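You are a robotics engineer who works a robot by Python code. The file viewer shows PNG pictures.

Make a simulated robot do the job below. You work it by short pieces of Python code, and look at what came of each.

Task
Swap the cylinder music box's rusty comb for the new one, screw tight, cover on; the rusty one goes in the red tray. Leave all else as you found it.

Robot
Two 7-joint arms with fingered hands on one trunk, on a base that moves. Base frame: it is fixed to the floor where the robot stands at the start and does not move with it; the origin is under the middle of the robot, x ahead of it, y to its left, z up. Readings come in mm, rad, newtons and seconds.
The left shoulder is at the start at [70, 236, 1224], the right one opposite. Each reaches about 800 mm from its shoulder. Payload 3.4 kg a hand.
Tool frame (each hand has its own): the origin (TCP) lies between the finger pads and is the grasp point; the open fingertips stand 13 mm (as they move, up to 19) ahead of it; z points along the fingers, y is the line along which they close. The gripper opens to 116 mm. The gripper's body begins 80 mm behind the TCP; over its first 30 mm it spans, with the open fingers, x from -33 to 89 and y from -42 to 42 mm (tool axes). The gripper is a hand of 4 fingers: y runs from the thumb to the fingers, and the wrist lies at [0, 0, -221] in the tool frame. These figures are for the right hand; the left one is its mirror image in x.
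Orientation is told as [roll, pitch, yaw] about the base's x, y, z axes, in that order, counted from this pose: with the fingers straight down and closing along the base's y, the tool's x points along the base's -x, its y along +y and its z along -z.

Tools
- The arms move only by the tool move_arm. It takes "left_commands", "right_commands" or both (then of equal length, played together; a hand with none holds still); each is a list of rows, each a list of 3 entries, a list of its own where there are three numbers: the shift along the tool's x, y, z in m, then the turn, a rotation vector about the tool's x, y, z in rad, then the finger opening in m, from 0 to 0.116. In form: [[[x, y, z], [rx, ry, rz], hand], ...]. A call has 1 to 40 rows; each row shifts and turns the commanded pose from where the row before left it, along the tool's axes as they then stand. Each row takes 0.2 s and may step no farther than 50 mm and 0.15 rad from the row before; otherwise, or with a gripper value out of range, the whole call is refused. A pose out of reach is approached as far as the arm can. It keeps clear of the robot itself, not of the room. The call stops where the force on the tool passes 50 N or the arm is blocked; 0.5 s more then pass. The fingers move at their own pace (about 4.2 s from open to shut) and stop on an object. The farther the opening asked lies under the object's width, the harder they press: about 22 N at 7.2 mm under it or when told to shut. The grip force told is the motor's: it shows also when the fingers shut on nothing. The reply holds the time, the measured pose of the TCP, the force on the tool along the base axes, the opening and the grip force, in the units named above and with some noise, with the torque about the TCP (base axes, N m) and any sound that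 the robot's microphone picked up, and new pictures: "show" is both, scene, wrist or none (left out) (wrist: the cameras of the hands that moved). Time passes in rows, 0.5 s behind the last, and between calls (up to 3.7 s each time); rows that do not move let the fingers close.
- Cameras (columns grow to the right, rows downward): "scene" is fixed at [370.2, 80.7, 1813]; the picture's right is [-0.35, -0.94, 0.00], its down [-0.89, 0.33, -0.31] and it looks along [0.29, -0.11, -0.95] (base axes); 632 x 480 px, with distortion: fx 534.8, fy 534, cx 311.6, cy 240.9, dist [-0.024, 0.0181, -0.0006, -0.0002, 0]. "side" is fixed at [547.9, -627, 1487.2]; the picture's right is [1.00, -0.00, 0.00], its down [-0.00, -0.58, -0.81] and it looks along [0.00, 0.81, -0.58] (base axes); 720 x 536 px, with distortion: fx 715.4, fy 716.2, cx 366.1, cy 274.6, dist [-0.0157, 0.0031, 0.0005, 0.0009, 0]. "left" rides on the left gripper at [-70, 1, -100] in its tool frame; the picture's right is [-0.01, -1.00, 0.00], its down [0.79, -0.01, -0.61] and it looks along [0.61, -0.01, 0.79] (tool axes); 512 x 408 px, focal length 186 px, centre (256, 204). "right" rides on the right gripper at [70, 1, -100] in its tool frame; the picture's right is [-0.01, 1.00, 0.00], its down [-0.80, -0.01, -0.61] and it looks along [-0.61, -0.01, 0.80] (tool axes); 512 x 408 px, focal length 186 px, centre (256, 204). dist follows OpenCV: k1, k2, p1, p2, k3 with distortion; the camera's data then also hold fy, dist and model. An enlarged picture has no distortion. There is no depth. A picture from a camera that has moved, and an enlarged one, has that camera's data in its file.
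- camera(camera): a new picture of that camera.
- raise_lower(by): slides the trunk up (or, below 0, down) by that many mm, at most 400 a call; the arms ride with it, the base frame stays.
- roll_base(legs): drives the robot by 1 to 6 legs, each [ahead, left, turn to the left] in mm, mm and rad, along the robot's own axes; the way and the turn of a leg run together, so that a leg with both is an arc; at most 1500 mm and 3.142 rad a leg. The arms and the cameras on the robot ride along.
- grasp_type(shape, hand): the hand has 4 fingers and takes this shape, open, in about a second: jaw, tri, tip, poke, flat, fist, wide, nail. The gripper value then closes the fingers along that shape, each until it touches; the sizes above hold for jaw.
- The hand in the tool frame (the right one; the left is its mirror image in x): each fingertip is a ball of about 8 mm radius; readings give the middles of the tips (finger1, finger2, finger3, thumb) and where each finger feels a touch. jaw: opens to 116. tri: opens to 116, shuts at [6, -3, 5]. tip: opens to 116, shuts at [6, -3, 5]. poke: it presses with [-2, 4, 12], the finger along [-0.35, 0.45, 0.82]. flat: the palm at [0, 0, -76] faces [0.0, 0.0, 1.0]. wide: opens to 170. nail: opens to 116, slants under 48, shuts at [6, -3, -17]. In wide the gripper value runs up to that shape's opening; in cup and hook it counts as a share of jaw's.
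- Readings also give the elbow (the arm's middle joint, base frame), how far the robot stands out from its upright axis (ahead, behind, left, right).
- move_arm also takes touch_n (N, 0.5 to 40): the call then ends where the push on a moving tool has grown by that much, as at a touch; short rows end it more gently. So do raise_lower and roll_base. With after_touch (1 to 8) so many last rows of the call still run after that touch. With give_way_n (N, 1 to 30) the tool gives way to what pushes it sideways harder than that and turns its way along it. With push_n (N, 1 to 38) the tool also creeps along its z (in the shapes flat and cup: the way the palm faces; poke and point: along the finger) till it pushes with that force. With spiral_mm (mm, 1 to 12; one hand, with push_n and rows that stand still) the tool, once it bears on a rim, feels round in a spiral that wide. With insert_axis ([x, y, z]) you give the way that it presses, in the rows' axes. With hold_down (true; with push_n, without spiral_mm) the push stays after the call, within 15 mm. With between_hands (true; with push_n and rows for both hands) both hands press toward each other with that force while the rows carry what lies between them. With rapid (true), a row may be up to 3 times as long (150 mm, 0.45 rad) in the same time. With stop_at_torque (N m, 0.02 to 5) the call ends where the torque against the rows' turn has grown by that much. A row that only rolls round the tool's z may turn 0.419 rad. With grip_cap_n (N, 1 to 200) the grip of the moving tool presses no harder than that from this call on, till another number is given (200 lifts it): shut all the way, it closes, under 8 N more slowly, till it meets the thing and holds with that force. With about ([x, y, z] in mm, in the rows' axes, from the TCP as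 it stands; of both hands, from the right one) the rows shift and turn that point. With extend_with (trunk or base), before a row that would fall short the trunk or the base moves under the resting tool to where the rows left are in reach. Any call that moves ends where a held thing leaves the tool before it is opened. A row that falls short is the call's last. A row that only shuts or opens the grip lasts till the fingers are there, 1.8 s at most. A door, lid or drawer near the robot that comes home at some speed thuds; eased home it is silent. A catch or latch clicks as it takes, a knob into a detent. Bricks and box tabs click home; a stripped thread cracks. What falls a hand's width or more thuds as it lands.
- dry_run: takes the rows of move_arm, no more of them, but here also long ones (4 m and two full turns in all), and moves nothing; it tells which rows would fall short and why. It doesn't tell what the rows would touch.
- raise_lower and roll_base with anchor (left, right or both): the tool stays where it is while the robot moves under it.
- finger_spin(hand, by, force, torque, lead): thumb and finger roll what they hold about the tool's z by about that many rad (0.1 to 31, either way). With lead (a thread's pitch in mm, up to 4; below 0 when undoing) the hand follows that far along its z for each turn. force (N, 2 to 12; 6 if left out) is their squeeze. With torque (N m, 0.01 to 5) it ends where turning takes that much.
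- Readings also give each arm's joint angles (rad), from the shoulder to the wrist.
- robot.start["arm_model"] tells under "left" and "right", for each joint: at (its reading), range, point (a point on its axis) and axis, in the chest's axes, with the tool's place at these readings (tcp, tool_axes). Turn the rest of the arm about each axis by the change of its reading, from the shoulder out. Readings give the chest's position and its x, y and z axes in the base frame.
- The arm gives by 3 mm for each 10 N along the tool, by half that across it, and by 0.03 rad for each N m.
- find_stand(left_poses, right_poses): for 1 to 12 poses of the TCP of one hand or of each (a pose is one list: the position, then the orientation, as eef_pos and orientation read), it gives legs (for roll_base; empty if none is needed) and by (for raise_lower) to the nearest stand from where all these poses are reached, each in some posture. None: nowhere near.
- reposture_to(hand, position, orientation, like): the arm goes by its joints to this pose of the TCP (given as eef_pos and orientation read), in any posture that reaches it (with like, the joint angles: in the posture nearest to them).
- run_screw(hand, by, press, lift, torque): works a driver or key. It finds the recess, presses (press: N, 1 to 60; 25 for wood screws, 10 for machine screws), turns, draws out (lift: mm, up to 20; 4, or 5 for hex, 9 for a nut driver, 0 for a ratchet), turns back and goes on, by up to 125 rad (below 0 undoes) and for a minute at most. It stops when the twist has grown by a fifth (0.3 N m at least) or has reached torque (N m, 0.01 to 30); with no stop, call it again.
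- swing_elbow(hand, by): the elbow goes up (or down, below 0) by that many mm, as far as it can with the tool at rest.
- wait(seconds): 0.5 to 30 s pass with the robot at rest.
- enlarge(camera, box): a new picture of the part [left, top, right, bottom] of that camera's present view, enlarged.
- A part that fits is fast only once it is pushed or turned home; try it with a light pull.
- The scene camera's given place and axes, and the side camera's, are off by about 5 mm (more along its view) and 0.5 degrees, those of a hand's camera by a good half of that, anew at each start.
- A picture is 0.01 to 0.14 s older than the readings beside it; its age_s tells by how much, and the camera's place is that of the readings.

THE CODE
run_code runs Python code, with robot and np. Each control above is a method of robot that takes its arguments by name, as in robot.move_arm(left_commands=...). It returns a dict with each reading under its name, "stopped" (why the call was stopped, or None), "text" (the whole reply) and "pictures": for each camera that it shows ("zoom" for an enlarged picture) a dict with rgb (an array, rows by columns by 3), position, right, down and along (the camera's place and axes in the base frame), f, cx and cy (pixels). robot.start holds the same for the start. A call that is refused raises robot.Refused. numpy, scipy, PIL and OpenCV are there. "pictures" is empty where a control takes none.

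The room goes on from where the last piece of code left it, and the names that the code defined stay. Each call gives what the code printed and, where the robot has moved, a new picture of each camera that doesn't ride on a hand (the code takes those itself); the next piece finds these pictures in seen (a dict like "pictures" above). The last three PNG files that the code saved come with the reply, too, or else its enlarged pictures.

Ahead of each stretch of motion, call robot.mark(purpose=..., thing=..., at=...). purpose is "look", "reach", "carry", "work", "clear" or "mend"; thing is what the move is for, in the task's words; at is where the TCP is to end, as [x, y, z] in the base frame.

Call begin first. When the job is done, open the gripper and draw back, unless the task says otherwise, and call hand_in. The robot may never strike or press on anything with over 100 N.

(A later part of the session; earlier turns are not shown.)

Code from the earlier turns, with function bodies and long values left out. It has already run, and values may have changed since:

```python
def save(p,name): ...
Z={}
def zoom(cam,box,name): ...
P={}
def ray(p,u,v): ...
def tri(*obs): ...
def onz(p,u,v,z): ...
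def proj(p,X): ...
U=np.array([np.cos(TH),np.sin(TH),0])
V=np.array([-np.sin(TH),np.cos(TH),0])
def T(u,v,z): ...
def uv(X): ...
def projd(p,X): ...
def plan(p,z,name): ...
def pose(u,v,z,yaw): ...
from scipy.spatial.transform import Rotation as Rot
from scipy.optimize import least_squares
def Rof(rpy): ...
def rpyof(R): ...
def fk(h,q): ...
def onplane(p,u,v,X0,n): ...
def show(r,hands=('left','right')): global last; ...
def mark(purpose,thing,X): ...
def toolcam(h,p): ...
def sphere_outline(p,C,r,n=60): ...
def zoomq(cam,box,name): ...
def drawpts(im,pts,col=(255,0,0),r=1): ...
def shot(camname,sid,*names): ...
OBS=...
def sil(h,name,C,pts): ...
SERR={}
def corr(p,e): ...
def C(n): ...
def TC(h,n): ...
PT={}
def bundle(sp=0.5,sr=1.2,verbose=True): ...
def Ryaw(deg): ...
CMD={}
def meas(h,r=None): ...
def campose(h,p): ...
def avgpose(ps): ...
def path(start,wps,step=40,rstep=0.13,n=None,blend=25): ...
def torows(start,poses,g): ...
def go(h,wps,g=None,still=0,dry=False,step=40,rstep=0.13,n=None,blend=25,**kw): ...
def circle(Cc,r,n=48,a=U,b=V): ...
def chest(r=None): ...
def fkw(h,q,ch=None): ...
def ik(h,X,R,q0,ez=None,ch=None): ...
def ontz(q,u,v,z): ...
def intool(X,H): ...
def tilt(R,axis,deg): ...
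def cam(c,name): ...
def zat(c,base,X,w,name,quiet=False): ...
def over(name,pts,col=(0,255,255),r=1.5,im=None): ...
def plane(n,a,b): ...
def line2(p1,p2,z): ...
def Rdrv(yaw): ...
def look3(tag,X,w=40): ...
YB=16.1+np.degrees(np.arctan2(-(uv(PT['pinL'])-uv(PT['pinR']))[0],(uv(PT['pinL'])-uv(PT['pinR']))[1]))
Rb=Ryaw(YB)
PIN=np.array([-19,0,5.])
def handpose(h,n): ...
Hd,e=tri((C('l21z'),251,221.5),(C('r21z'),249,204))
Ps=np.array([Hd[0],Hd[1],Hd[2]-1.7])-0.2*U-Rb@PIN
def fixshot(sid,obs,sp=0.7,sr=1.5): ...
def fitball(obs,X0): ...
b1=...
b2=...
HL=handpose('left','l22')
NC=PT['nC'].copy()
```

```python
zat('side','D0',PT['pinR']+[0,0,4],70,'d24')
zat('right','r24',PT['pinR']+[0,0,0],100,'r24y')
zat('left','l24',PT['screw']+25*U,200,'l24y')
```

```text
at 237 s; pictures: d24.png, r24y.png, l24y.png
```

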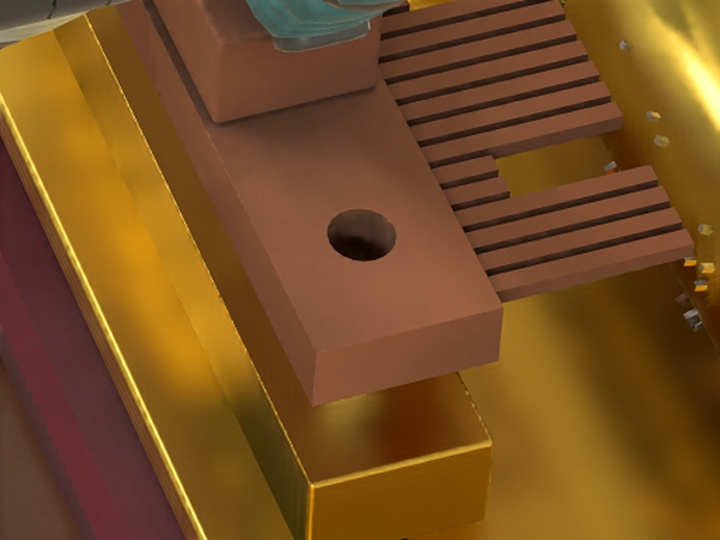

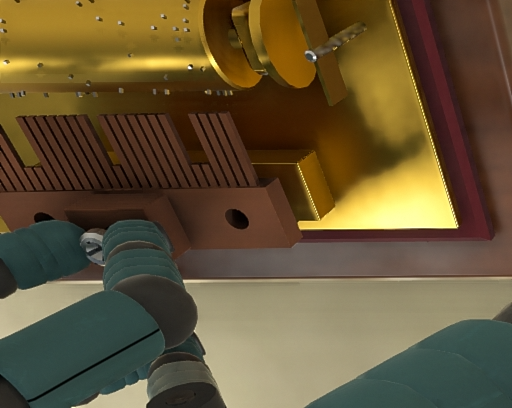

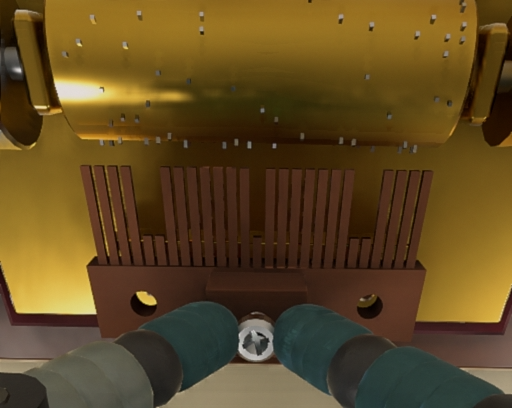

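```python
BU=np.array([np.cos(np.radians(YB)),np.sin(np.radians(YB)),0]);BV=np.cross([0,0,1],BU);RB=np.stack([BU,BV,[0,0,1.]],1)
B0=(PT['pinL']+PT['pinR'])/2;B0[2]=921.0
def Bx(a,b,z): return B0+RB@np.array([a,b,z],float)
print(projd(C('d24'),Bx(10,-43,-8)),projd(C('d24'),Bx(-10,-43,-8)))
print(fixshot('r24',[('r24y',Bx(10,-43,-8),299,162),('r24y',Bx(-10,-43,-8),319,220)]))
def fitcomb(obs,X0,R0_,free=(),prior=None):
    base={s:SERR.get(s,np.zeros(6)).copy() for s in free}
    def f(x):
        for i,s in enumerate(free):SERR[s]=base[s]+x[6+6*i:12+6*i]
        R=R0_@Rot.from_rotvec(x[3:6]/1000).as_matrix();X=X0+R0_@x[:3]
        res=[projd(C(n),X+R@np.array(m,float))-[u,v] for n,m,u,v in obs]
        for i,s in enumerate(free):res.append(x[6+6*i:12+6*i]/np.array([.7]*3+[1.5]*3))
        if prior is not None: res.append(x[:6]/np.array(prior))
        return np.concatenate(res)
    s=least_squares(f,np.zeros(6+6*len(free)));res=f(s.x);print('fit d',s.x[:3],'deg',np.degrees(s.x[3:6]/1000),'rms',np.sqrt(np.mean(res[:2*len(obs)]**2)))
    return X0+R0_@s.x[:3],R0_@Rot.from_rotvec(s.x[3:6]/1000).as_matrix()
Xc,Rc=fitcomb([('d24',(0,-30,0),362,235),('d24',(-10,-43,0),316,351),('d24',(10,-43,0),502,307),('d24',(-10,-43,-8),314,405),('d24',(10,-43,-8),499,360),
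 ('r24y',(0,-30,0),237,218.5),('r24z',(0,-30,0),419.5,185),('r24z',(10,43,0),61,147),
 ('l24z',(0,30,0),79,182),('l24z',(0,-30,0),439,186),('l24y',(10,43,0),87,266),('l24y',(10,-43,0),426,270)],B0,RB,free=['l24'])
for b in(30,0,-30):print(RB.T@(Xc+Rc@np.array([0,b,-8.])-B0))
```

```text
[494.042 444.97 ] [308.813 489.394]
(array([ 0.462, -0.079,  0.175,  0.131,  0.942,  0.087]), array([-1.375, -0.256,  1.747,  0.21 ]))
fit d [-0.693  0.253 12.163] deg [-0.188 -0.095  0.497] rms 0.7535988664118662
[-0.94  30.226  4.065]
[-0.68   0.227  4.163]
[ -0.42  -29.771   4.262]
at 237 s; pictures: none, as the robot has not moved
```

```python
c0=CMD['left'][0]+0.5*BU
mark('mend','rusty comb',c0-[0,0,12.3])
r=go('left',[(c0-[0,0,1.5],Rb),(c0-[0,0,12.6],Rb)],step=1.6,blend=0,touch_n=2.5)
cam('left','l25');zat('left','l25',PT['screw']+[0,0,-5],125,'l25z')
zat('side','D0',PT['pinR']+[0,0,4],70,'d25')
```

```text
t 238.8 stopped None
left uvz [-21.027   1.073 946.3  ] {'eef_pos': [601.1, -102.4, 946.3], 'orientation': [0.003, 0.0, 0.29], 'ft_force': [-0.8, -1.0, 1.9], 'torque': [0.03, -0.03, -0.02], 'gripper_width': 8.6, 'grasp_force': 8.3, 'joint angles': [1.522, 0.133, -1.703, 1.866, -1.663, 1.456, 0.007], 'elbow': [486.1, 177.0, 1203.6]}
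{'left_touch': [[-17.7, 7.1, 8.7], None, None, [-18.3, -10.0, 8.7]], 'right_touch': [[19.1, 21.7, 4.1], [-16.6, 20.9, 4.2], [-17.2, -20.4, 4.1], [19.2, -20.9, 3.6]], "left joints allow a turn about the tool's z of": [2.967, -2.967]}
rows 10 err uvz [0.837 1.563 1.182] rot [2.877 0.85  5.28 ] tips [[-18.8, 10.4, 4.2], [19.0, 6.3, 4.4], [18.8, -4.8, 3.8], [-18.6, -13.1, 2.6]]
at 239 s; pictures: scene, side, l25.png, l25z.png, d25.png
```

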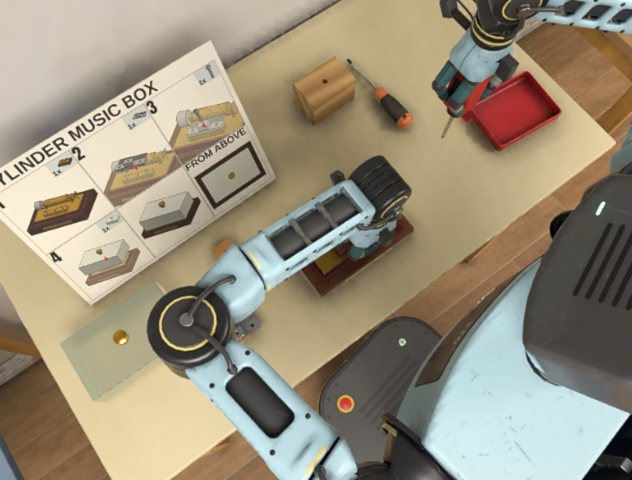

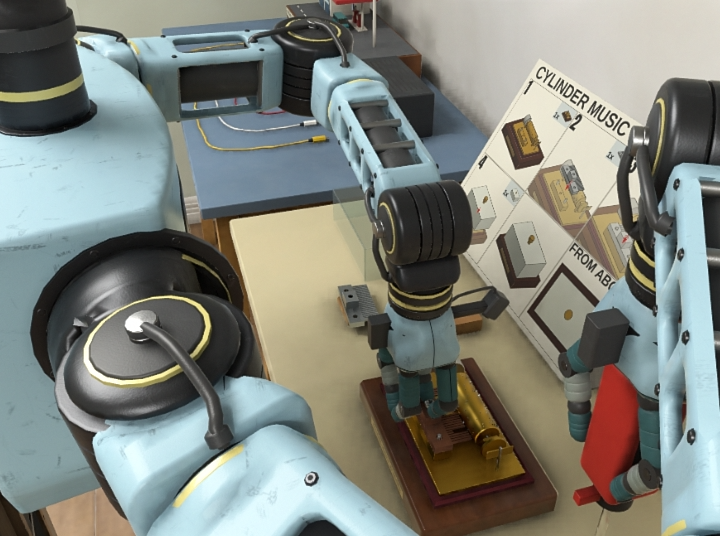

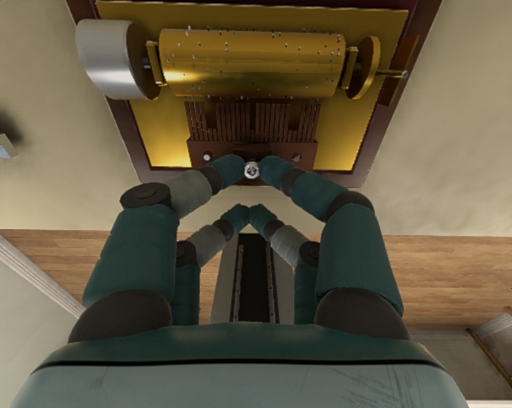

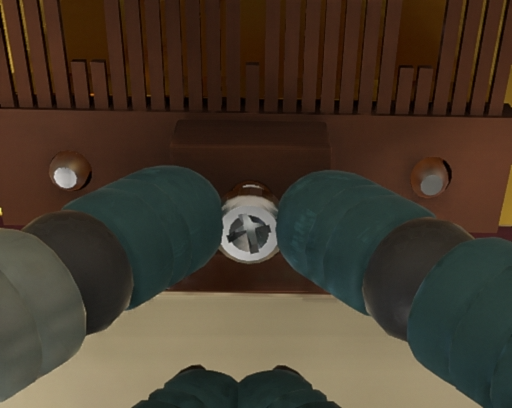

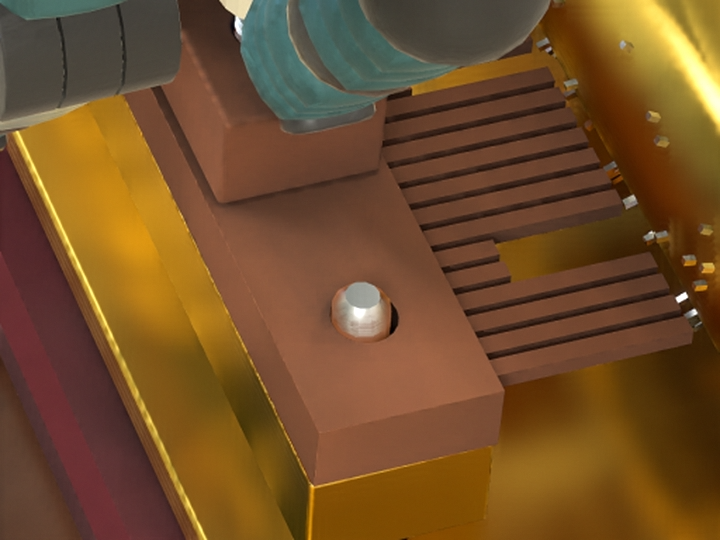

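```python
Rq=Ryaw(YB-90);Hc=Bx(0,0,19.6)
mark('mend','comb screw',Hc-Rq@PIN)
r=go('left',[],g=27,still=4)
cam('left','l26');CMD['left']=avgpose([meas('left'),campose('left',P['l26']),campose('left',P['l25'])])
wp=[(Hc+[0,0,dz]-Ryaw(YB-a)@PIN,Ryaw(YB-a)) for a,dz in [(15,3),(30,3.5),(45,3.5),(60,3),(75,2),(90,0)]]
go('left',wp,dry=True,blend=5)
r=go('left',wp,blend=5)
cam('left','l27');zat('left','l27',PT['screw']+[0,0,-5]-8*V,125,'l27z')
cam('right','r27');zat('right','r27',PT['screw']+[0,0,6],70,'r27z')
zat('side','D0',PT['screw']-12*V,70,'d27');save(Z['l27z'],'l27z.png')
```

```text
t 240.4 stopped None
left uvz [-22.225   0.17  944.1  ] {'eef_pos': [600.2, -103.6, 944.1], 'orientation': [0.005, 0.0, 0.29], 'ft_force': [0.1, 0.1, -0.5], 'torque': [0.0, -0.02, -0.05], 'gripper_width': 27.2, 'grasp_force': 0.1, 'joint angles': [1.52, 0.133, -1.705, 1.866, -1.665, 1.454, 0.009], 'elbow': [484.5, 180.2, 1205.5]}
{'left_mean force': [-0.08, 0.0, 0.33], 'right_mean force': [-0.2, 0.04, -3.36], 'right_touch': [[18.7, 21.0, 3.8], [-17.3, 21.1, 3.7], [-16.9, -21.4, 4.8], [18.8, -21.4, 3.8]], "left joints allow a turn about the tool's z of": [2.967, -2.967]}
rows 4 err uvz [-0.36   0.659 -1.018] rot [4.795 1.417 5.28 ] tips [[-19.2, 21.2, 5.3], [17.9, 21.3, 5.0], [19.2, -20.4, 5.0], [-18.0, -21.8, 5.4]]
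14 every row is in reach
left fingertips at the last pose, as now bent (base frame): [[638.0, -93.0, 940.0], [628.0, -56.0, 940.0], [587.0, -68.0, 940.0], [597.0, -104.0, 940.0]]
t 243.7 stopped None
left uvz [ -4.332  18.528 945.3  ] {'eef_pos': [612.3, -81.0, 945.3], 'orientation': [-0.006, -0.006, -1.286], 'ft_force': [-0.3, 0.8, -0.7], 'torque': [0.0, -0.03, 0.0], 'gripper_width': 27.2, 'grasp_force': 0.1, 'joint angles': [1.552, 0.192, -1.724, 1.85, -1.63, 1.419, -1.646], 'elbow': [476.5, 191.1, 1214.4]}
{'right_touch': [[19.0, 20.8, 3.4], [-17.0, 21.1, 4.9], [-16.8, -20.3, 4.0], [18.1, -20.6, 4.3]], "left joints allow a turn about the tool's z of": [1.222, -4.887]}
rows 14 err uvz [-0.415 -0.264 -0.3  ] rot [-7.444  4.073  0.059] tips [[-19.2, 21.2, 5.3], [17.9, 21.3, 5.0], [19.2, -20.4, 5.0], [-18.0, -21.8, 5.4]]
at 244 s; pictures: scene, side, r27z.png, d27.png, l27z.png
```

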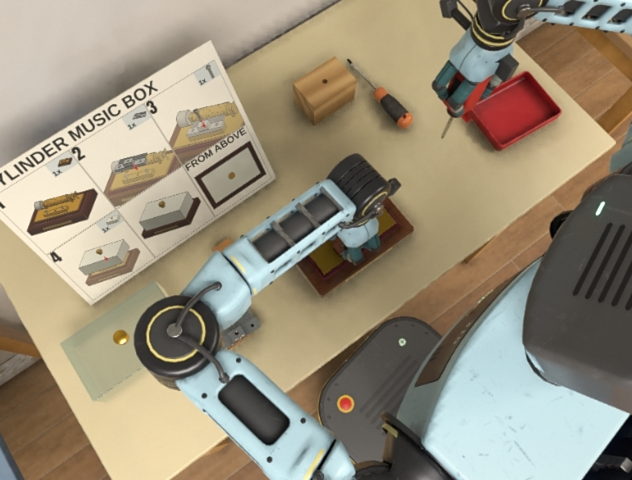

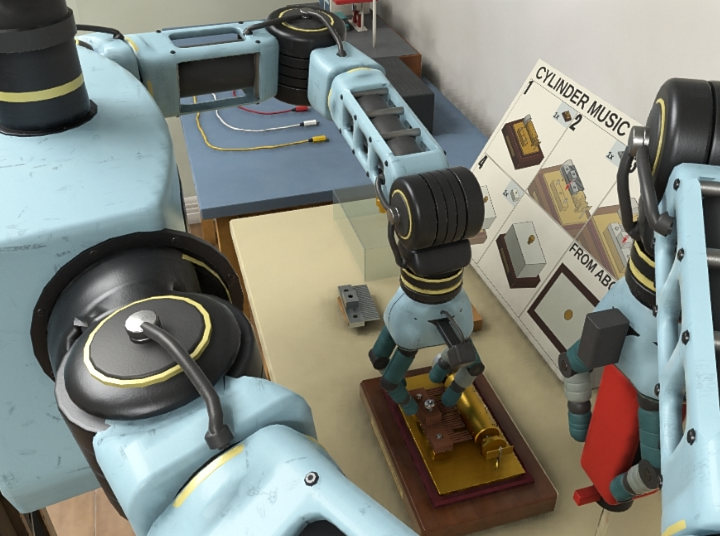

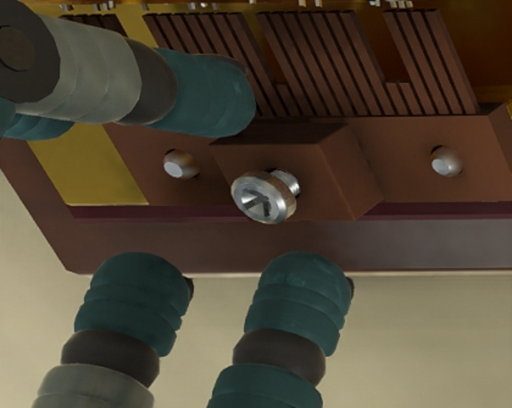

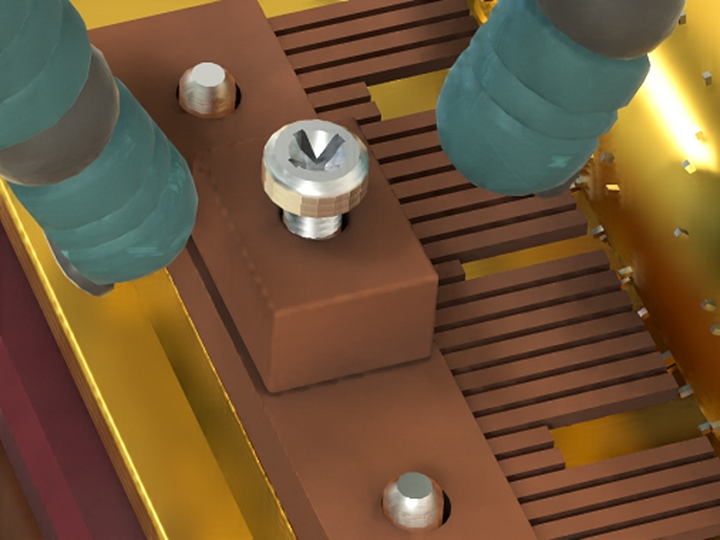

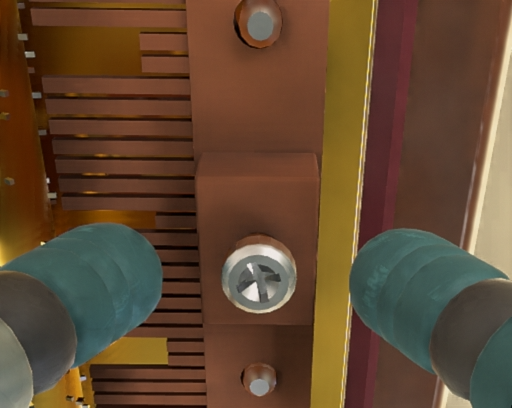

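```python
OBS['pinL']+=[('l27z',259,387),('d27',209,74),('r27z',173,168.5)];OBS['pinR']+=[('l27z',260,25),('d27',414,485),('r27z',441,164),('d25',364,295)]
bundle(0.6,1.5)
B0=(PT['pinL']+PT['pinR'])/2-[0,0,3.1];print(uv(B0))
Hd,e=tri((C('l27z'),259,282.5),(C('d27'),315,151),(C('r27z'),257,199));print('head',uv(Hd),e)
b1=fitball([('l27z',105,224),('l27z',135,232),('l27z',156,253),('l27z',162,278),('l27z',156,305),('d27',437,118),('d27',445,152),('d27',468,181),('d27',505,195),('d27',545,190)],Hd+21*U)
b2=fitball([('l27z',405,229),('l27z',376,236),('l27z',356,256),('l27z',349,282),('l27z',355,308),('d27',198,205),('d27',190,240),('d27',165,269),('d27',130,281)],Hd-21*U)
print(uv(b1[0]),b1[1],uv(b2[0]),b2[1])
HL=handpose('left','l27');print('pinch',uv(HL[0]+HL[1]@PIN))
for n in ('nC','nL','nR'):print(n,uv(PT[n]))
```

```text
cost 54.49864331523203 n 478 222
{'scene': array([  2.722,   4.123, -15.865,  -3.489,   1.406,  -8.14 ]), 'side': array([-0.237,  3.513, -3.567,  5.041,  1.224,  0.094]), 'left': array([ 2.996, -1.581,  4.586, -1.322,  7.065, -3.672]), 'right': array([ 0.181, -1.168, -4.071, -2.574,  1.981,  3.44 ])}
{'l0': array([ 0.236,  0.051, -0.214,  0.277,  0.304,  0.103]), 'l1': array([ 0.104,  0.676,  0.003, -1.381,  0.501, -0.231]), 'r0': array([0.154, 0.097, 0.027, 0.434, 0.279, 0.074]), 'r1': array([ 0.033, -0.047, -0.452,  0.139, -0.544, -0.889]), 'l3': array([ 0.138, -0.465,  0.01 ,  0.523,  0.159,  0.09 ]), 'r3': array([-0.006, -0.496, -0.111,  0.837,  0.181,  0.016]), 'l9': array([-0.437, -0.645, -0.451,  0.983, -0.533,  0.039]), 'r2': array([ 0.043,  0.323, -0.095, -0.205, -0.091,  1.098]), 'r7': array([-0.101,  0.752,  0.265, -1.313, -0.161, -0.067]), 'l15': array([-0.037,  0.218,  0.133, -0.225, -0.036, -0.209]), 'r15': array([-0.116,  0.125,  0.116,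 -0.32 , -0.172, -0.142]), 'l21': array([ 0.602, -0.068,  0.266,  0.076,  0.3  ,  0.499]), 'r21': array([ 0.313, -0.099,  0.105,  0.158,  0.688,  0.041]), 'l22': array([-0.313,  0.099,  0.011, -0.05 , -0.157, -0.029]), 'r22': array([ 0.581, -0.166, -0.104,  0.216,  0.196,  0.497]), 'r24': array([ 0.462, -0.079,  0.175,  0.131,  0.942,  0.087]), 'l24': array([-0.755,  0.165, -0.397, -0.019, -0.517,  0.013]), 'l27': array([-0.429,  0.152,  0.297, -0.1  , -0.18 , -0.25 ]), 'r27': array([ 0.211,  0.104,  0.163, -0.278,  0.532,  0.228])}
[]
[ -3.929  -0.242 921.284]
head [ -3.957   0.091 941.703] [0.1, 0.1, 0.1]
[ 18.3     0.963 939.486] [-0.187  0.011  0.184  0.029 -0.023 -0.162 -0.071  0.073 -0.016  0.019] [-25.105   0.415 940.422] [-0.395 -0.188 -0.086 -0.125 -0.165  0.17   0.27   0.258  0.044]
pinch [ -3.562  -0.079 940.838]
nC [-17.031 267.852 889.701]
nL [-15.381 297.767 877.805]
nR [-18.818 237.939 877.991]
at 244 s; pictures: none, as the robot has not moved
```

```python
r=go('left',[],g=0,still=9,grip_cap_n=7)
cam('left','l28');zat('left','l28',PT['screw']+[0,0,-5]-8*V,125,'l28z',True);zat('side','D0',PT['screw']-12*V,70,'d28')
mark('carry','comb screw',PT['nC']+[0,0,8]-Rq@PIN)
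c0=CMD['left'][0].copy()
r=go('left',[(c0+[0,0,6],Rq)],step=2)
cam('left','l29');zat('left','l29',PT['screw']+[0,0,1]-8*V,125,'l29z');save(Z['d28'],'d28.png');zat('side','D0',PT['screw']-12*V,70,'d29')
```

```text
t 246.9 stopped None
left uvz [ -4.4    18.652 945.4  ] {'eef_pos': [612.2, -80.9, 945.4], 'orientation': [-0.005, -0.006, -1.285], 'ft_force': [1.1, 0.5, 1.2], 'torque': [0.0, 0.03, -0.02], 'gripper_width': 4.6, 'grasp_force': 7.1, 'joint angles': [1.552, 0.192, -1.724, 1.852, -1.63, 1.419, -1.644], 'elbow': [476.5, 191.1, 1214.4]}
{'left_mean force': [0.41, -0.01, 0.83], 'left_touch': [[-19.3, 4.9, 5.7], None, None, [-18.9, -6.5, 5.0]], 'right_mean force': [0.0, -0.07, -3.24], 'right_touch': [[18.9, 21.2, 3.4], [-17.5, 20.6, 3.9], [-17.1, -20.4, 4.4], [17.7, -21.5, 4.3]], "left joints allow a turn about the tool's z of": [1.222, -4.887]}
rows 9 err uvz [-0.483 -0.14  -0.2  ] rot [-7.165  3.11   1.062] tips [[-18.9, 10.3, 4.5], [18.8, 6.4, 3.8], [18.9, -5.7, 3.8], [-18.5, -11.6, 4.9]]
t 248.5 stopped None
left uvz [ -4.398  19.38  953.1  ] {'eef_pos': [612.0, -80.2, 953.1], 'orientation': [0.0, -0.007, -1.29], 'ft_force': [0.8, 1.2, 2.7], 'torque': [-0.04, -0.02, 0.07], 'gripper_width': 2.5, 'grasp_force': 6.8, 'joint angles': [1.564, 0.197, -1.712, 1.862, -1.621, 1.428, -1.646], 'elbow': [477.0, 192.4, 1215.1]}
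{'left_touch': [[-18.4, 3.5, 8.8], None, None, None], 'right_touch': [[18.4, 20.9, 4.0], [-17.1, 20.7, 3.7], [-17.1, -20.8, 4.3], [17.5, -20.3, 4.0]], "left joints allow a turn about the tool's z of": [1.222, -4.712]}
rows 5 err uvz [-0.481  0.588  1.5  ] rot [-6.722 -1.953 -3.923] tips [[-18.4, 5.2, 2.7], [18.8, 6.4, 3.8], [18.9, -5.7, 3.8], [-18.4, -8.1, 3.8]]
at 248 s; pictures: scene, side, l29z.png, d28.png, d29.png
```

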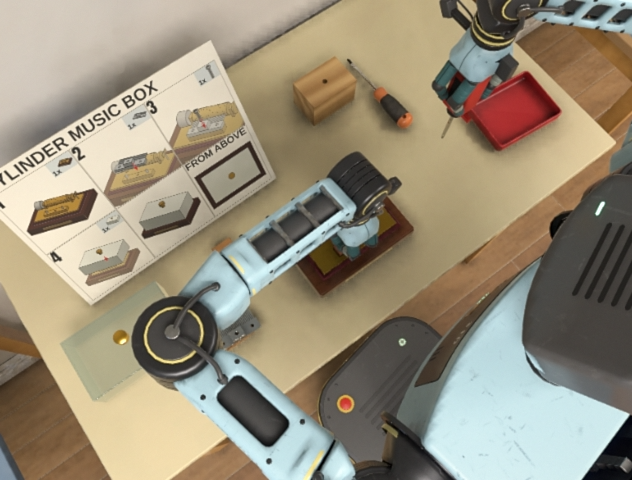

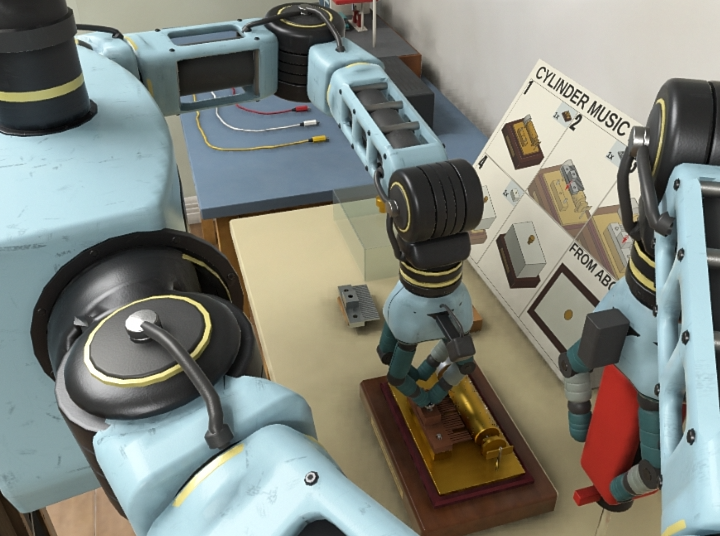

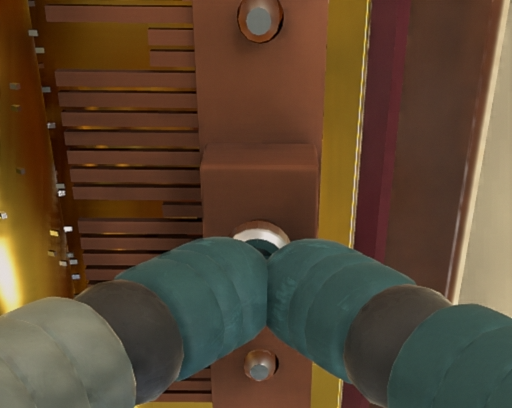

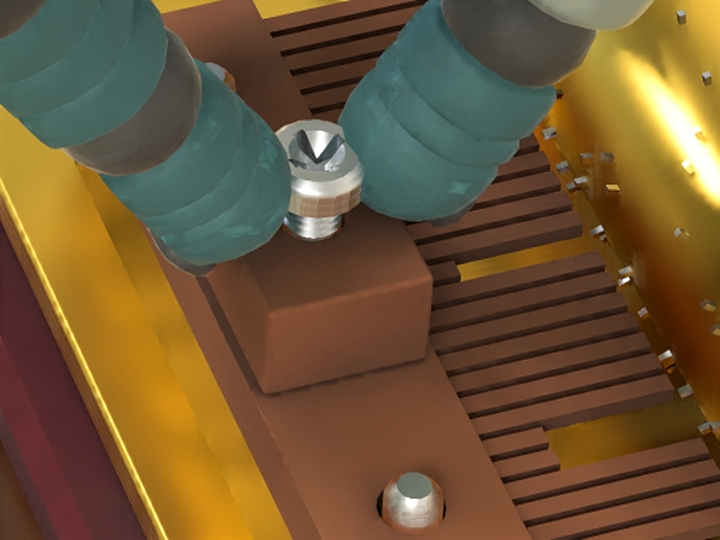

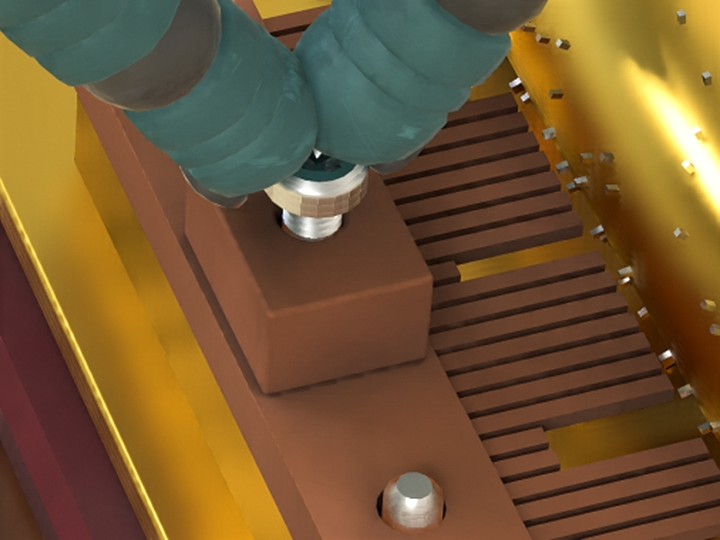

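```python
PIN2=np.array([-18.7,-0.8,5.])
CMD['left']=avgpose([meas('left'),campose('left',P['l29'])])
Ht=np.array([B0[0],B0[1],942.8])
mark('mend','comb screw',Ht-Rq@PIN2)
r=go('left',[],g=19,still=3)
r=go('left',[(Ht-Rq@PIN2,Rq)],step=3)
cam('left','l30');zat('left','l30',PT['screw']+[0,0,-5]-8*V,125,'l30z');zat('side','D0',PT['screw']-12*V,70,'d30')
```

```text
t 250.0 stopped None
left uvz [ -2.778  19.224 952.2  ] {'eef_pos': [613.6, -79.9, 952.2], 'orientation': [0.001, -0.004, -1.289], 'ft_force': [0.4, 0.5, -0.6], 'torque': [0.02, 0.02, -0.02], 'gripper_width': 18.3, 'grasp_force': 0.2, 'joint angles': [1.562, 0.195, -1.716, 1.859, -1.623, 1.428, -1.646], 'elbow': [477.0, 195.2, 1218.0]}
{'left_mean force': [-0.02, 0.35, 0.76], 'right_mean force': [0.23, 0.0, -3.18], 'right_touch': [[18.9, 20.6, 3.9], [-17.8, 22.0, 4.5], [-17.4, -21.1, 3.8], [18.3, -20.9, 4.5]], "left joints allow a turn about the tool's z of": [1.222, -4.712]}
rows 3 err uvz [ 1.298 -0.107 -0.871] rot [2.757 0.472 0.943] tips [[-18.7, 18.3, 5.5], [19.1, 18.0, 4.1], [19.3, -17.6, 4.8], [-18.2, -18.0, 5.4]]
t 251.1 stopped None
left uvz [ -2.575  18.125 946.7  ] {'eef_pos': [614.1, -80.9, 946.7], 'orientation': [0.0, 0.001, -1.282], 'ft_force': [-0.3, -0.1, -0.3], 'torque': [0.02, 0.01, -0.02], 'gripper_width': 18.3, 'grasp_force': 0.1, 'joint angles': [1.555, 0.183, -1.726, 1.845, -1.632, 1.424, -1.639], 'elbow': [480.2, 188.2, 1214.8]}
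{'right_touch': [[19.4, 21.2, 4.4], [-17.6, 21.3, 4.1], [-16.3, -20.9, 4.0], [17.3, -21.5, 4.2]], "left joints allow a turn about the tool's z of": [1.222, -4.712]}
rows 3 err uvz [ 0.624 -0.336 -1.1  ] rot [0.959 0.283 4.077] tips [[-18.7, 18.3, 5.5], [19.1, 18.0, 4.1], [19.3, -17.6, 4.8], [-18.2, -18.0, 5.4]]
at 251 s; pictures: scene, side, l30.png, l30z.png, d30.png
```

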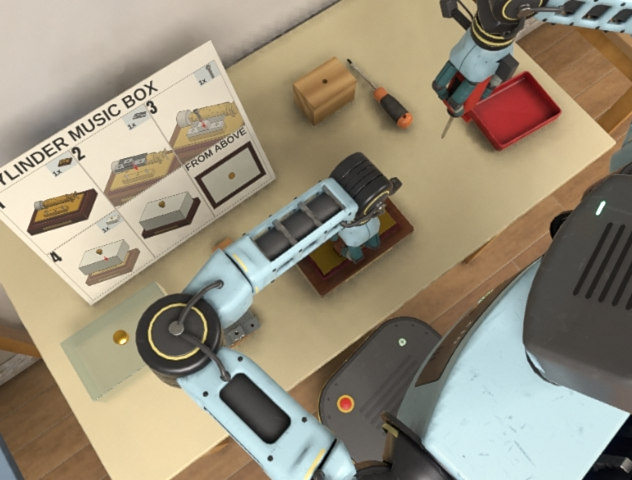

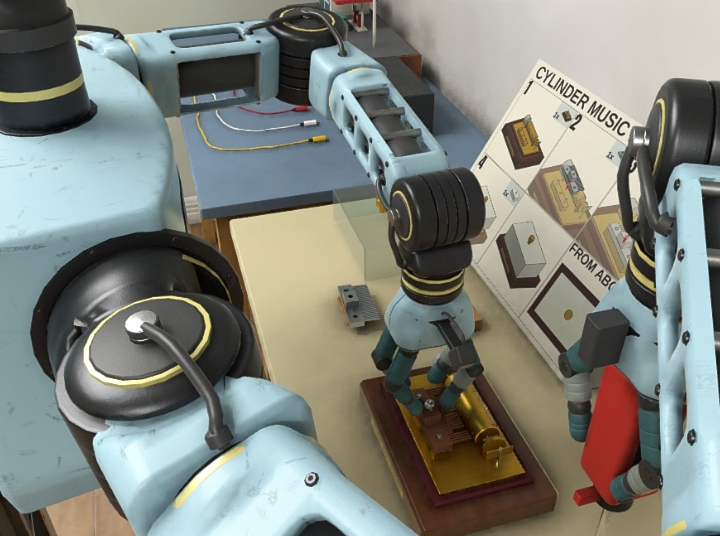

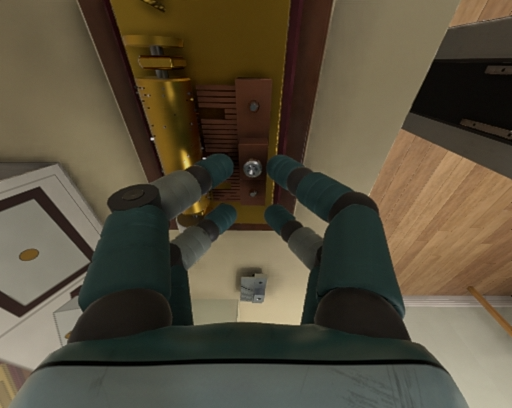

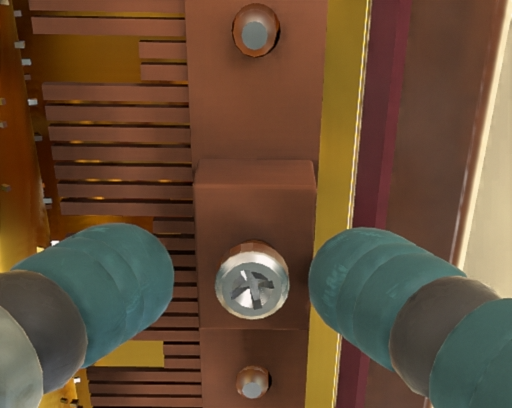

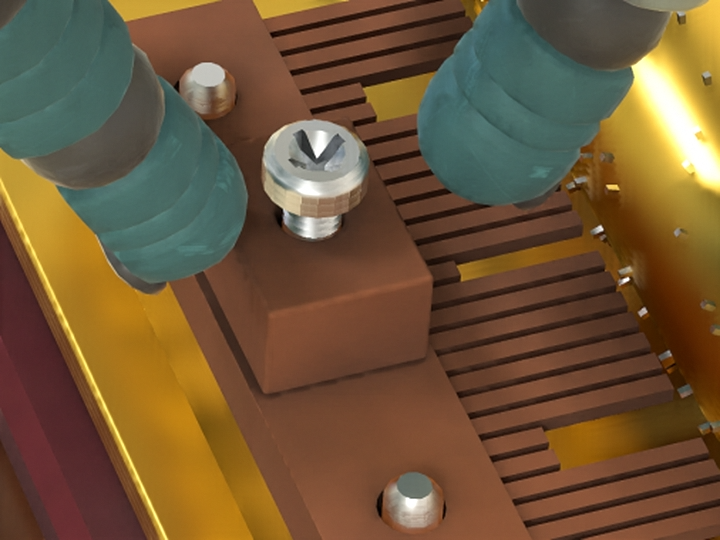

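```python
hx=ontz(TC('left','l30z'),252,289,946.7-941.8);print('head in tool',hx)
mark('work','comb screw',Ht-Ryaw(YB+90)@PIN2)
r=go('left',[],g=0,still=6,grip_cap_n=5)
zat('side','D0',PT['screw']-12*V,70,'d31')
w=np.minimum(np.minimum(np.arange(24)+1,24-np.arange(24))/3,1);w=w/w.sum()*np.pi
r=robot.move_arm(left_commands=[[[0,0,0],[0,0,-float(a)],0.0] for a in w],about=[float(hx[0]),float(hx[1]),5.0],stop_at_torque=0.25);show(r,['left']);print(r['left_fingertips'])
cam('left','l32');zat('left','l32',PT['screw']+[0,0,-5],125,'l32z');save(Z['d31'],'d31.png');zat('side','D0',PT['screw']-12*V,70,'d32')
```

```text
head in tool [-17.448  -1.249   4.9  ]
t 253.2 stopped None
left uvz [ -2.423  18.289 946.7  ] {'eef_pos': [614.2, -80.7, 946.7], 'orientation': [0.0, 0.001, -1.282], 'ft_force': [0.6, -0.4, 0.8], 'torque': [0.01, -0.01, 0.03], 'gripper_width': 5.7, 'grasp_force': 5.0, 'joint angles': [1.555, 0.183, -1.726, 1.845, -1.634, 1.424, -1.637], 'elbow': [480.2, 188.2, 1214.8]}
{'left_mean force': [0.05, 0.06, 0.03], 'left_touch': [[-17.7, 3.2, 4.0], None, None, [-18.8, -6.6, 5.2]], 'right_mean force': [-0.1, 0.16, -3.12], 'right_touch': [[18.9, 21.1, 4.1], [-17.2, 20.4, 3.7], [-16.7, -20.9, 4.2], [16.9, -21.0, 4.0]], "left joints allow a turn about the tool's z of": [1.222, -4.712]}
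rows 6 err uvz [ 0.776 -0.172 -1.1  ] rot [0.959 0.283 4.077] tips [[-18.6, 8.6, 5.6], [18.6, 6.5, 4.6], [18.9, -5.5, 4.2], [-17.8, -13.3, 3.6]]
t 259.1 stopped stopped in row 17 (left hand): the held thing left the tool; the commanded pose is now the measured one
left uvz [-23.78  -11.351 946.7  ] {'eef_pos': [601.9, -115.1, 946.7], 'orientation': [0.005, 0.013, 0.935], 'ft_force': [-4.1, -4.3, 2.0], 'torque': [-0.01, 0.02, -0.01], 'gripper_width': 4.8, 'grasp_force': 5.1, 'joint angles': [1.525, 0.096, -1.7, 1.827, -1.637, 1.449, 0.649], 'elbow': [492.9, 168.7, 1203.3]}
{'left_touch': [None, None, None, [-19.3, -6.9, 8.8]], 'right_touch': [[18.9, 21.0, 4.3], [-16.8, 20.7, 3.3], [-17.2, -21.8, 3.9], [18.2, -20.5, 4.6]], "left joints allow a turn about the tool's z of": [3.491, -2.269], 'stopped in row 17 (left hand)': 'the held thing left the tool; the commanded pose is now the measured one'}
[[-19.9, 4.6, 4.0], [18.6, 6.5, 4.6], [18.9, -5.5, 4.2], [-16.9, -8.3, 2.2]]
at 259 s; pictures: scene, side, l32z.png, d31.png, d32.png
```

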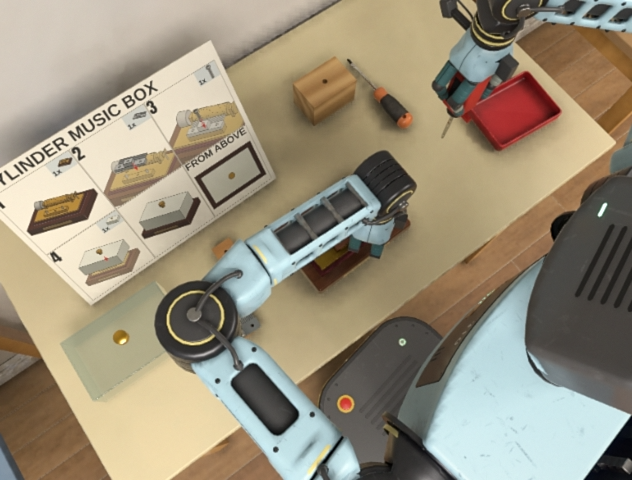

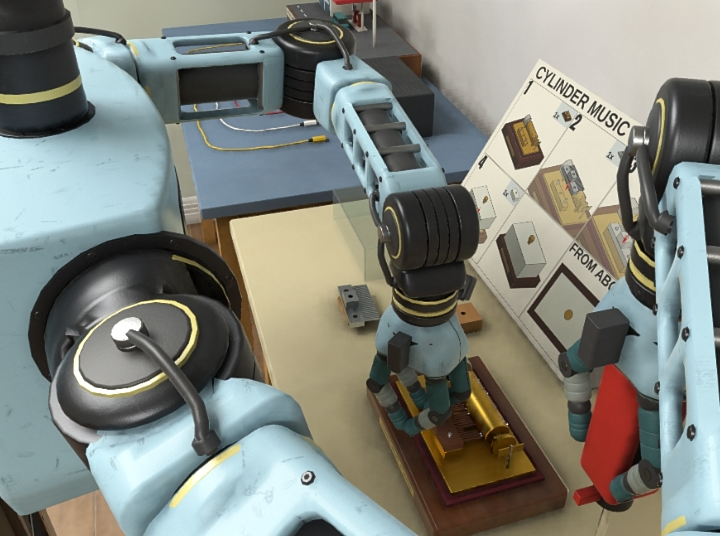

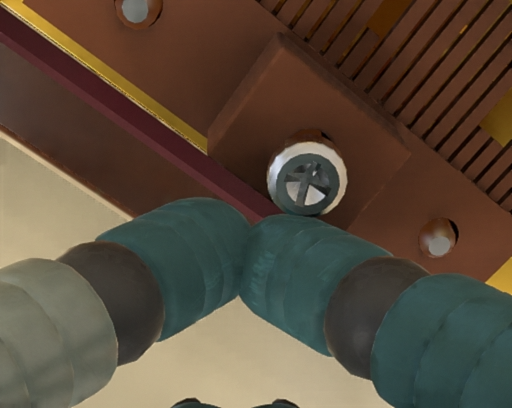

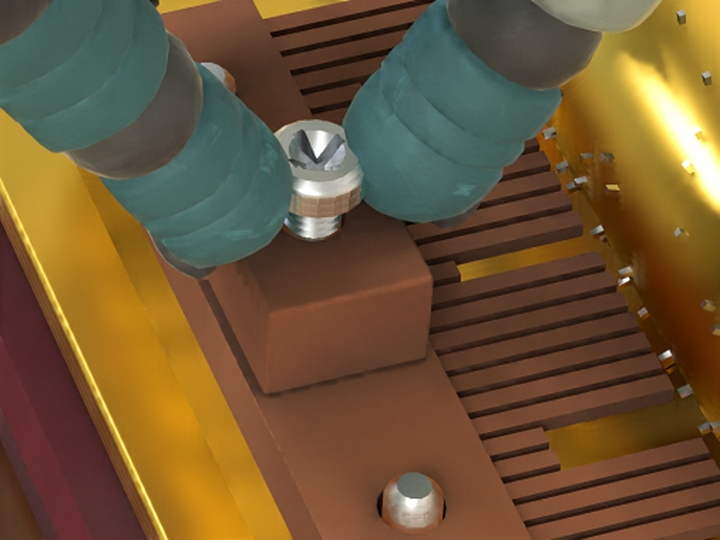

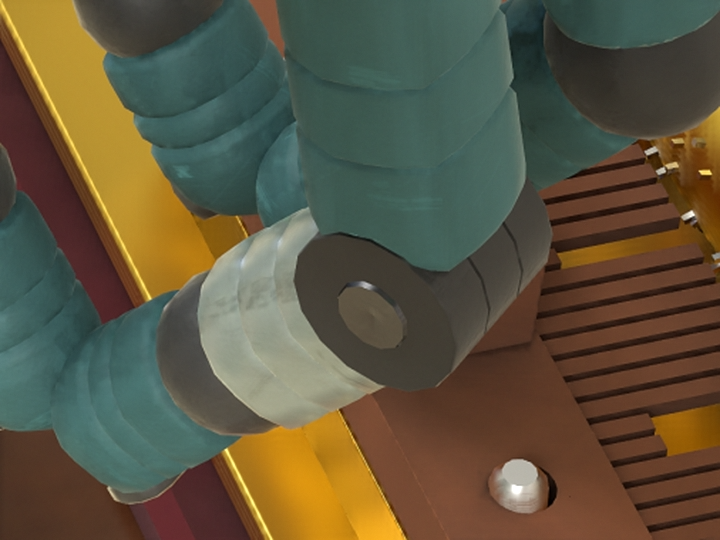

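```python
CMD['left']=avgpose([meas('left'),campose('left',P['l32'])]);c0,Rn=CMD['left']
away=np.array([-1,-1,0])/2**.5
mark('mend','comb screw',c0+5*away+[0,0,25])
r=go('left',[(c0+5*away+[0,0,2],Rn),(c0+5*away+[0,0,25],Rn)],step=7,blend=1.5)
cam('left','l33');zat('left','l33',B0+10*U+[0,0,10],135,'l33z')
cam('right','r33');zat('right','r33',B0+10*U+[0,0,15],70,'r33z');save(Z['l33z'],'l33z.png')
zat('side','D0',B0+10*U+[0,0,5],90,'d33')
```

```text
t 260.9 stopped None
left uvz [-25.541 -12.403 970.3  ] {'eef_pos': [600.5, -116.6, 970.3], 'orientation': [0.007, 0.009, 0.932], 'ft_force': [0.0, 0.2, 0.0], 'torque': [0.0, 0.0, 0.02], 'gripper_width': 0.0, 'grasp_force': 2.9, 'joint angles': [1.562, 0.094, -1.653, 1.848, -1.595, 1.491, 0.663], 'elbow': [491.0, 169.2, 1218.4]}
{'right_touch': [[19.2, 21.1, 4.2], [-17.5, 21.1, 3.6], [-16.9, -21.0, 3.7], [18.4, -21.1, 4.3]], "left joints allow a turn about the tool's z of": [3.665, -2.269]}
rows 6 err uvz [ 2.159  1.443 -1.349] rot [ 3.641 -1.626 -4.115] tips [[-19.4, 4.4, 5.3], [19.6, 6.5, 4.8], [18.0, -7.6, 3.9], [-18.0, -8.2, 5.2]]
at 261 s; pictures: scene, side, r33z.png, l33z.png, d33.png
```

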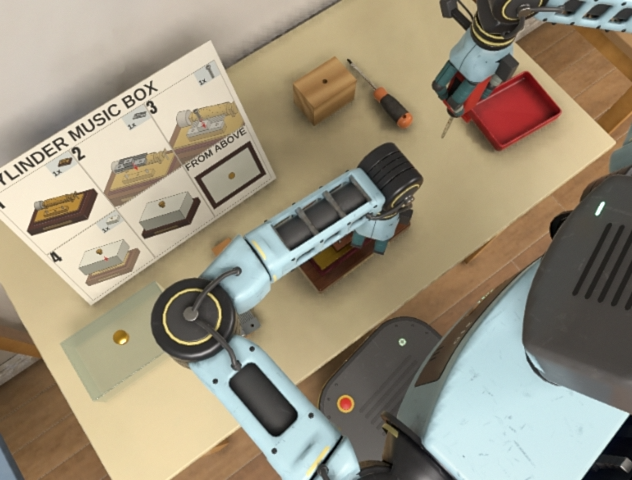

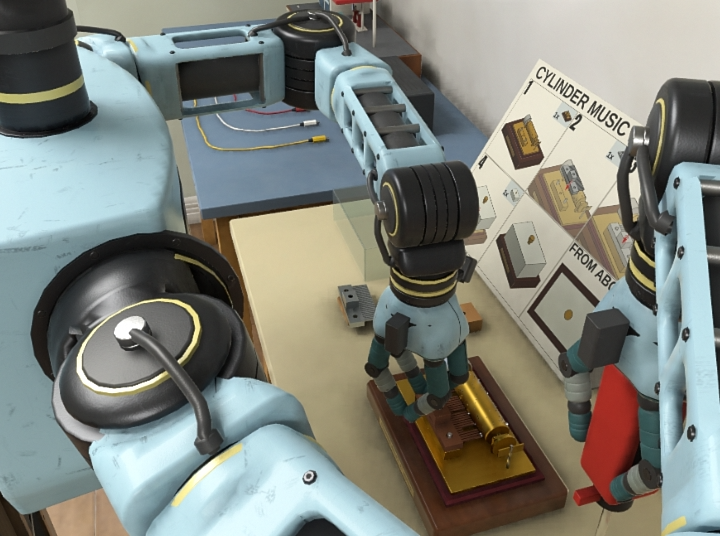

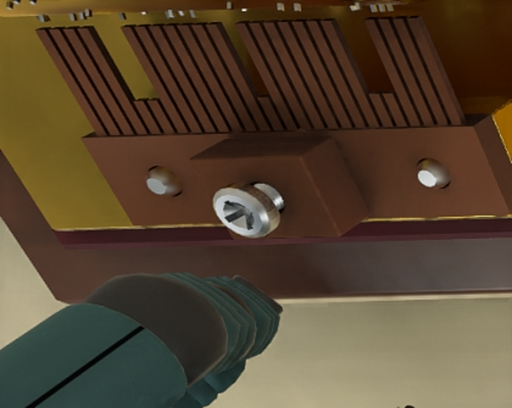

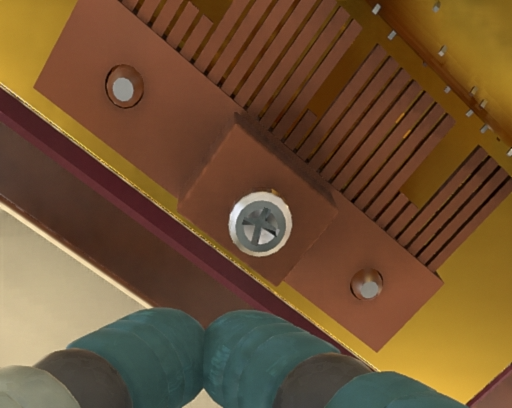

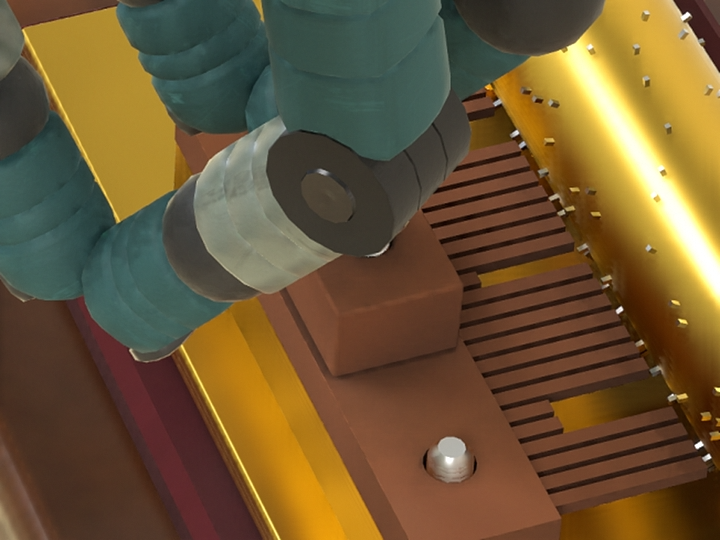

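```python
ZP=(PT['pinL'][2]+PT['pinR'][2])/2
def fitbox(obs,free=(),extra=None):
    # box pose (x,y,yaw) from model points in the box frame; extra: a free point's observations
    global B0,RB,BU,BV,YB
    def f(x):
        for i,s in enumerate(free):SERR[s]=x[6+6*i:12+6*i].copy()
        R=Rot.from_euler('z',x[2],degrees=True).as_matrix();X=np.array([x[0],x[1],ZP-3.1])
        res=[projd(C(n),X+R@np.array(m,float))-[u,v] for n,m,u,v in obs]
        res+=[projd(C(n),X+R@x[3:6])-[u,v] for n,u,v in extra] if extra else [x[3:6]]
        for i,s in enumerate(free):res.append(x[6+6*i:12+6*i]/np.array([.7]*3+[1.5]*3))
        return np.concatenate(res)
    s=least_squares(f,np.r_[B0[0],B0[1],YB,0,0,20,np.zeros(6*len(free))]);res=f(s.x)
    YB=s.x[2];RB=Rot.from_euler('z',YB,degrees=True).as_matrix();BU,BV=RB[:,0],RB[:,1];B0=np.array([s.x[0],s.x[1],ZP-3.1])
    print('box',uv(B0),YB,'extra',s.x[3:6],'res',np.round(res[:len(res)-6*len(free)],1));return s.x[3:6]
pL=(0,30.05,3.1);pR=(0,-30.05,3.1)
fitbox([('l27z',pL,259,387),('d27',pL,209,74),('r27z',pL,173,168.5),('l27z',pR,260,25),('d27',pR,414,485),('r27z',pR,441,164)],['l27','r27'],[('l27z',259,282.5),('d27',315,151),('r27z',257,199)])
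fitbox([('l21z',pL,79.5,186.5),('d21',pL,273,216),('r21z',pL,166,172),('l21z',pR,422,189),('r21z',pR,433,171)],['l21','r21'],[('l21z',251,221.5),('r21z',249,204)])
fitbox([('l33z',pL,122.5,89.5),('r33z',pL,157,186),('l33z',pR,369,290),('d33',pR,451,446),('r33z',pR,427,178)],['l33','r33'],[('l33z',260.5,227.5),('r33z',239,213)])
```

```text
box [ -3.881  -0.209 921.284] 16.251194344822466 extra [-0.081  0.35  20.463] res [ 0.2 -0.5 -0.6 -0.8 -0.  -1.1 -0.1  0.1  0.5  0.5  0.3  0.8 -0.2  0.3  0.1  0.3 -0.1  0.5]
box [ -3.916   0.076 921.284] 16.290701249037678 extra [ 0.654 -0.266 21.044] res [ 0.3 -0.9 -0.  -0.2  0.   1.2 -0.2  0.2  0.1 -0.4  0.   0.6 -0.1 -0.9]
box [  6.189  -1.328 921.284] 17.393638301934725 extra [ 0.169 -0.082 21.115] res [-0.3  0.4 -0.5 -0.4  0.1  0.1 -0.1 -0.1  0.4 -0.3  0.3 -0.6  0.2  0.7]
at 261 s; pictures: none, as the robot has not moved
```

```python
print(fixshot('l32',[('l32z',Bx(*pL),135,9),('l32z',Bx(*pR),440,245)],sp=1.0))
print(RB.T@(onz(C('l32z'),307,184,B0[2]+21.1)-B0))
def slots(n,pts,z):
    X=np.array([onz(C(n),a,b,z) for a,b in pts]);d=[RB.T@(X[i+1]-X[i]) for i in range(0,len(X),2)];return [np.degrees(np.arctan2(v[1],v[0]))%90 for v in d]
zat('left','l33',Bx(0,0,21),34,'l33h')
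print(slots('l30z',[(249,270),(258,310),(232,294),(273,283)],941.8))
```

```text
(array([-0.171,  0.058, -0.562, -0.062, -0.263,  0.491]), array([ 0.196, -0.527, -0.265,  0.647]))
[ 0.008  0.115 21.1  ]
[np.float64(10.883190783375852), np.float64(16.364184839399286)]
at 261 s; pictures: l33h.png
```

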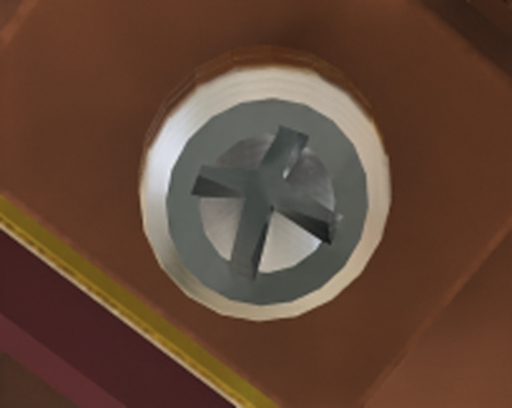

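```python
print(slots('l33h',[(293,130),(243,276),(196,180),(333,228)],B0[2]+21.1))
CMD['left']=handpose('left','l33');Rt=Ryaw(YB+70);PIN2=np.array([-18.4,-1.2,5.])
Ht=Bx(0.1,0,19.4)
mark('reach','comb screw',Ht-Rt@PIN2)
r=go('left',[(Ht+[0,0,15]-Rt@PIN2,Rt),(Ht+[0,0,5]-Rt@PIN2,Rt)],g=23,step=8,blend=2,n=8)
cam('left','l34');zat('left','l34',Bx(0,0,10),135,'l34z')
cam('right','r34');zat('right','r34',Bx(0,0,15),70,'r34z');save(Z['l34z'],'l34z.png')
zat('side','D0',Bx(0,0,5),90,'d34')
```

```text
[np.float64(19.469203347595993), np.float64(18.37646301415849)]
t 262.9 stopped None
left uvz [ -0.075 -17.568 949.9  ] {'eef_pos': [626.4, -114.5, 949.9], 'orientation': [0.001, 0.007, 1.521], 'ft_force': [-1.1, 0.4, 0.9], 'torque': [0.02, -0.01, 0.02], 'gripper_width': 23.3, 'grasp_force': 0.1, 'joint angles': [1.524, 0.066, -1.682, 1.74, -1.639, 1.459, 1.178], 'elbow': [491.7, 162.6, 1206.0]}
{'right_touch': [[18.5, 20.8, 3.7], [-17.5, 21.3, 4.3], [-17.7, -21.1, 3.8], [18.2, -21.5, 4.6]], "left joints allow a turn about the tool's z of": [4.189, -1.745]}
rows 8 err uvz [ 0.674  0.8   -0.784] rot [-6.944  1.332 -4.31 ] tips [[-19.0, 19.0, 5.2], [18.9, 18.6, 4.9], [19.0, -20.0, 5.6], [-18.1, -19.5, 5.4]]
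at 263 s; pictures: scene, side, r34z.png, l34z.png, d34.png
```

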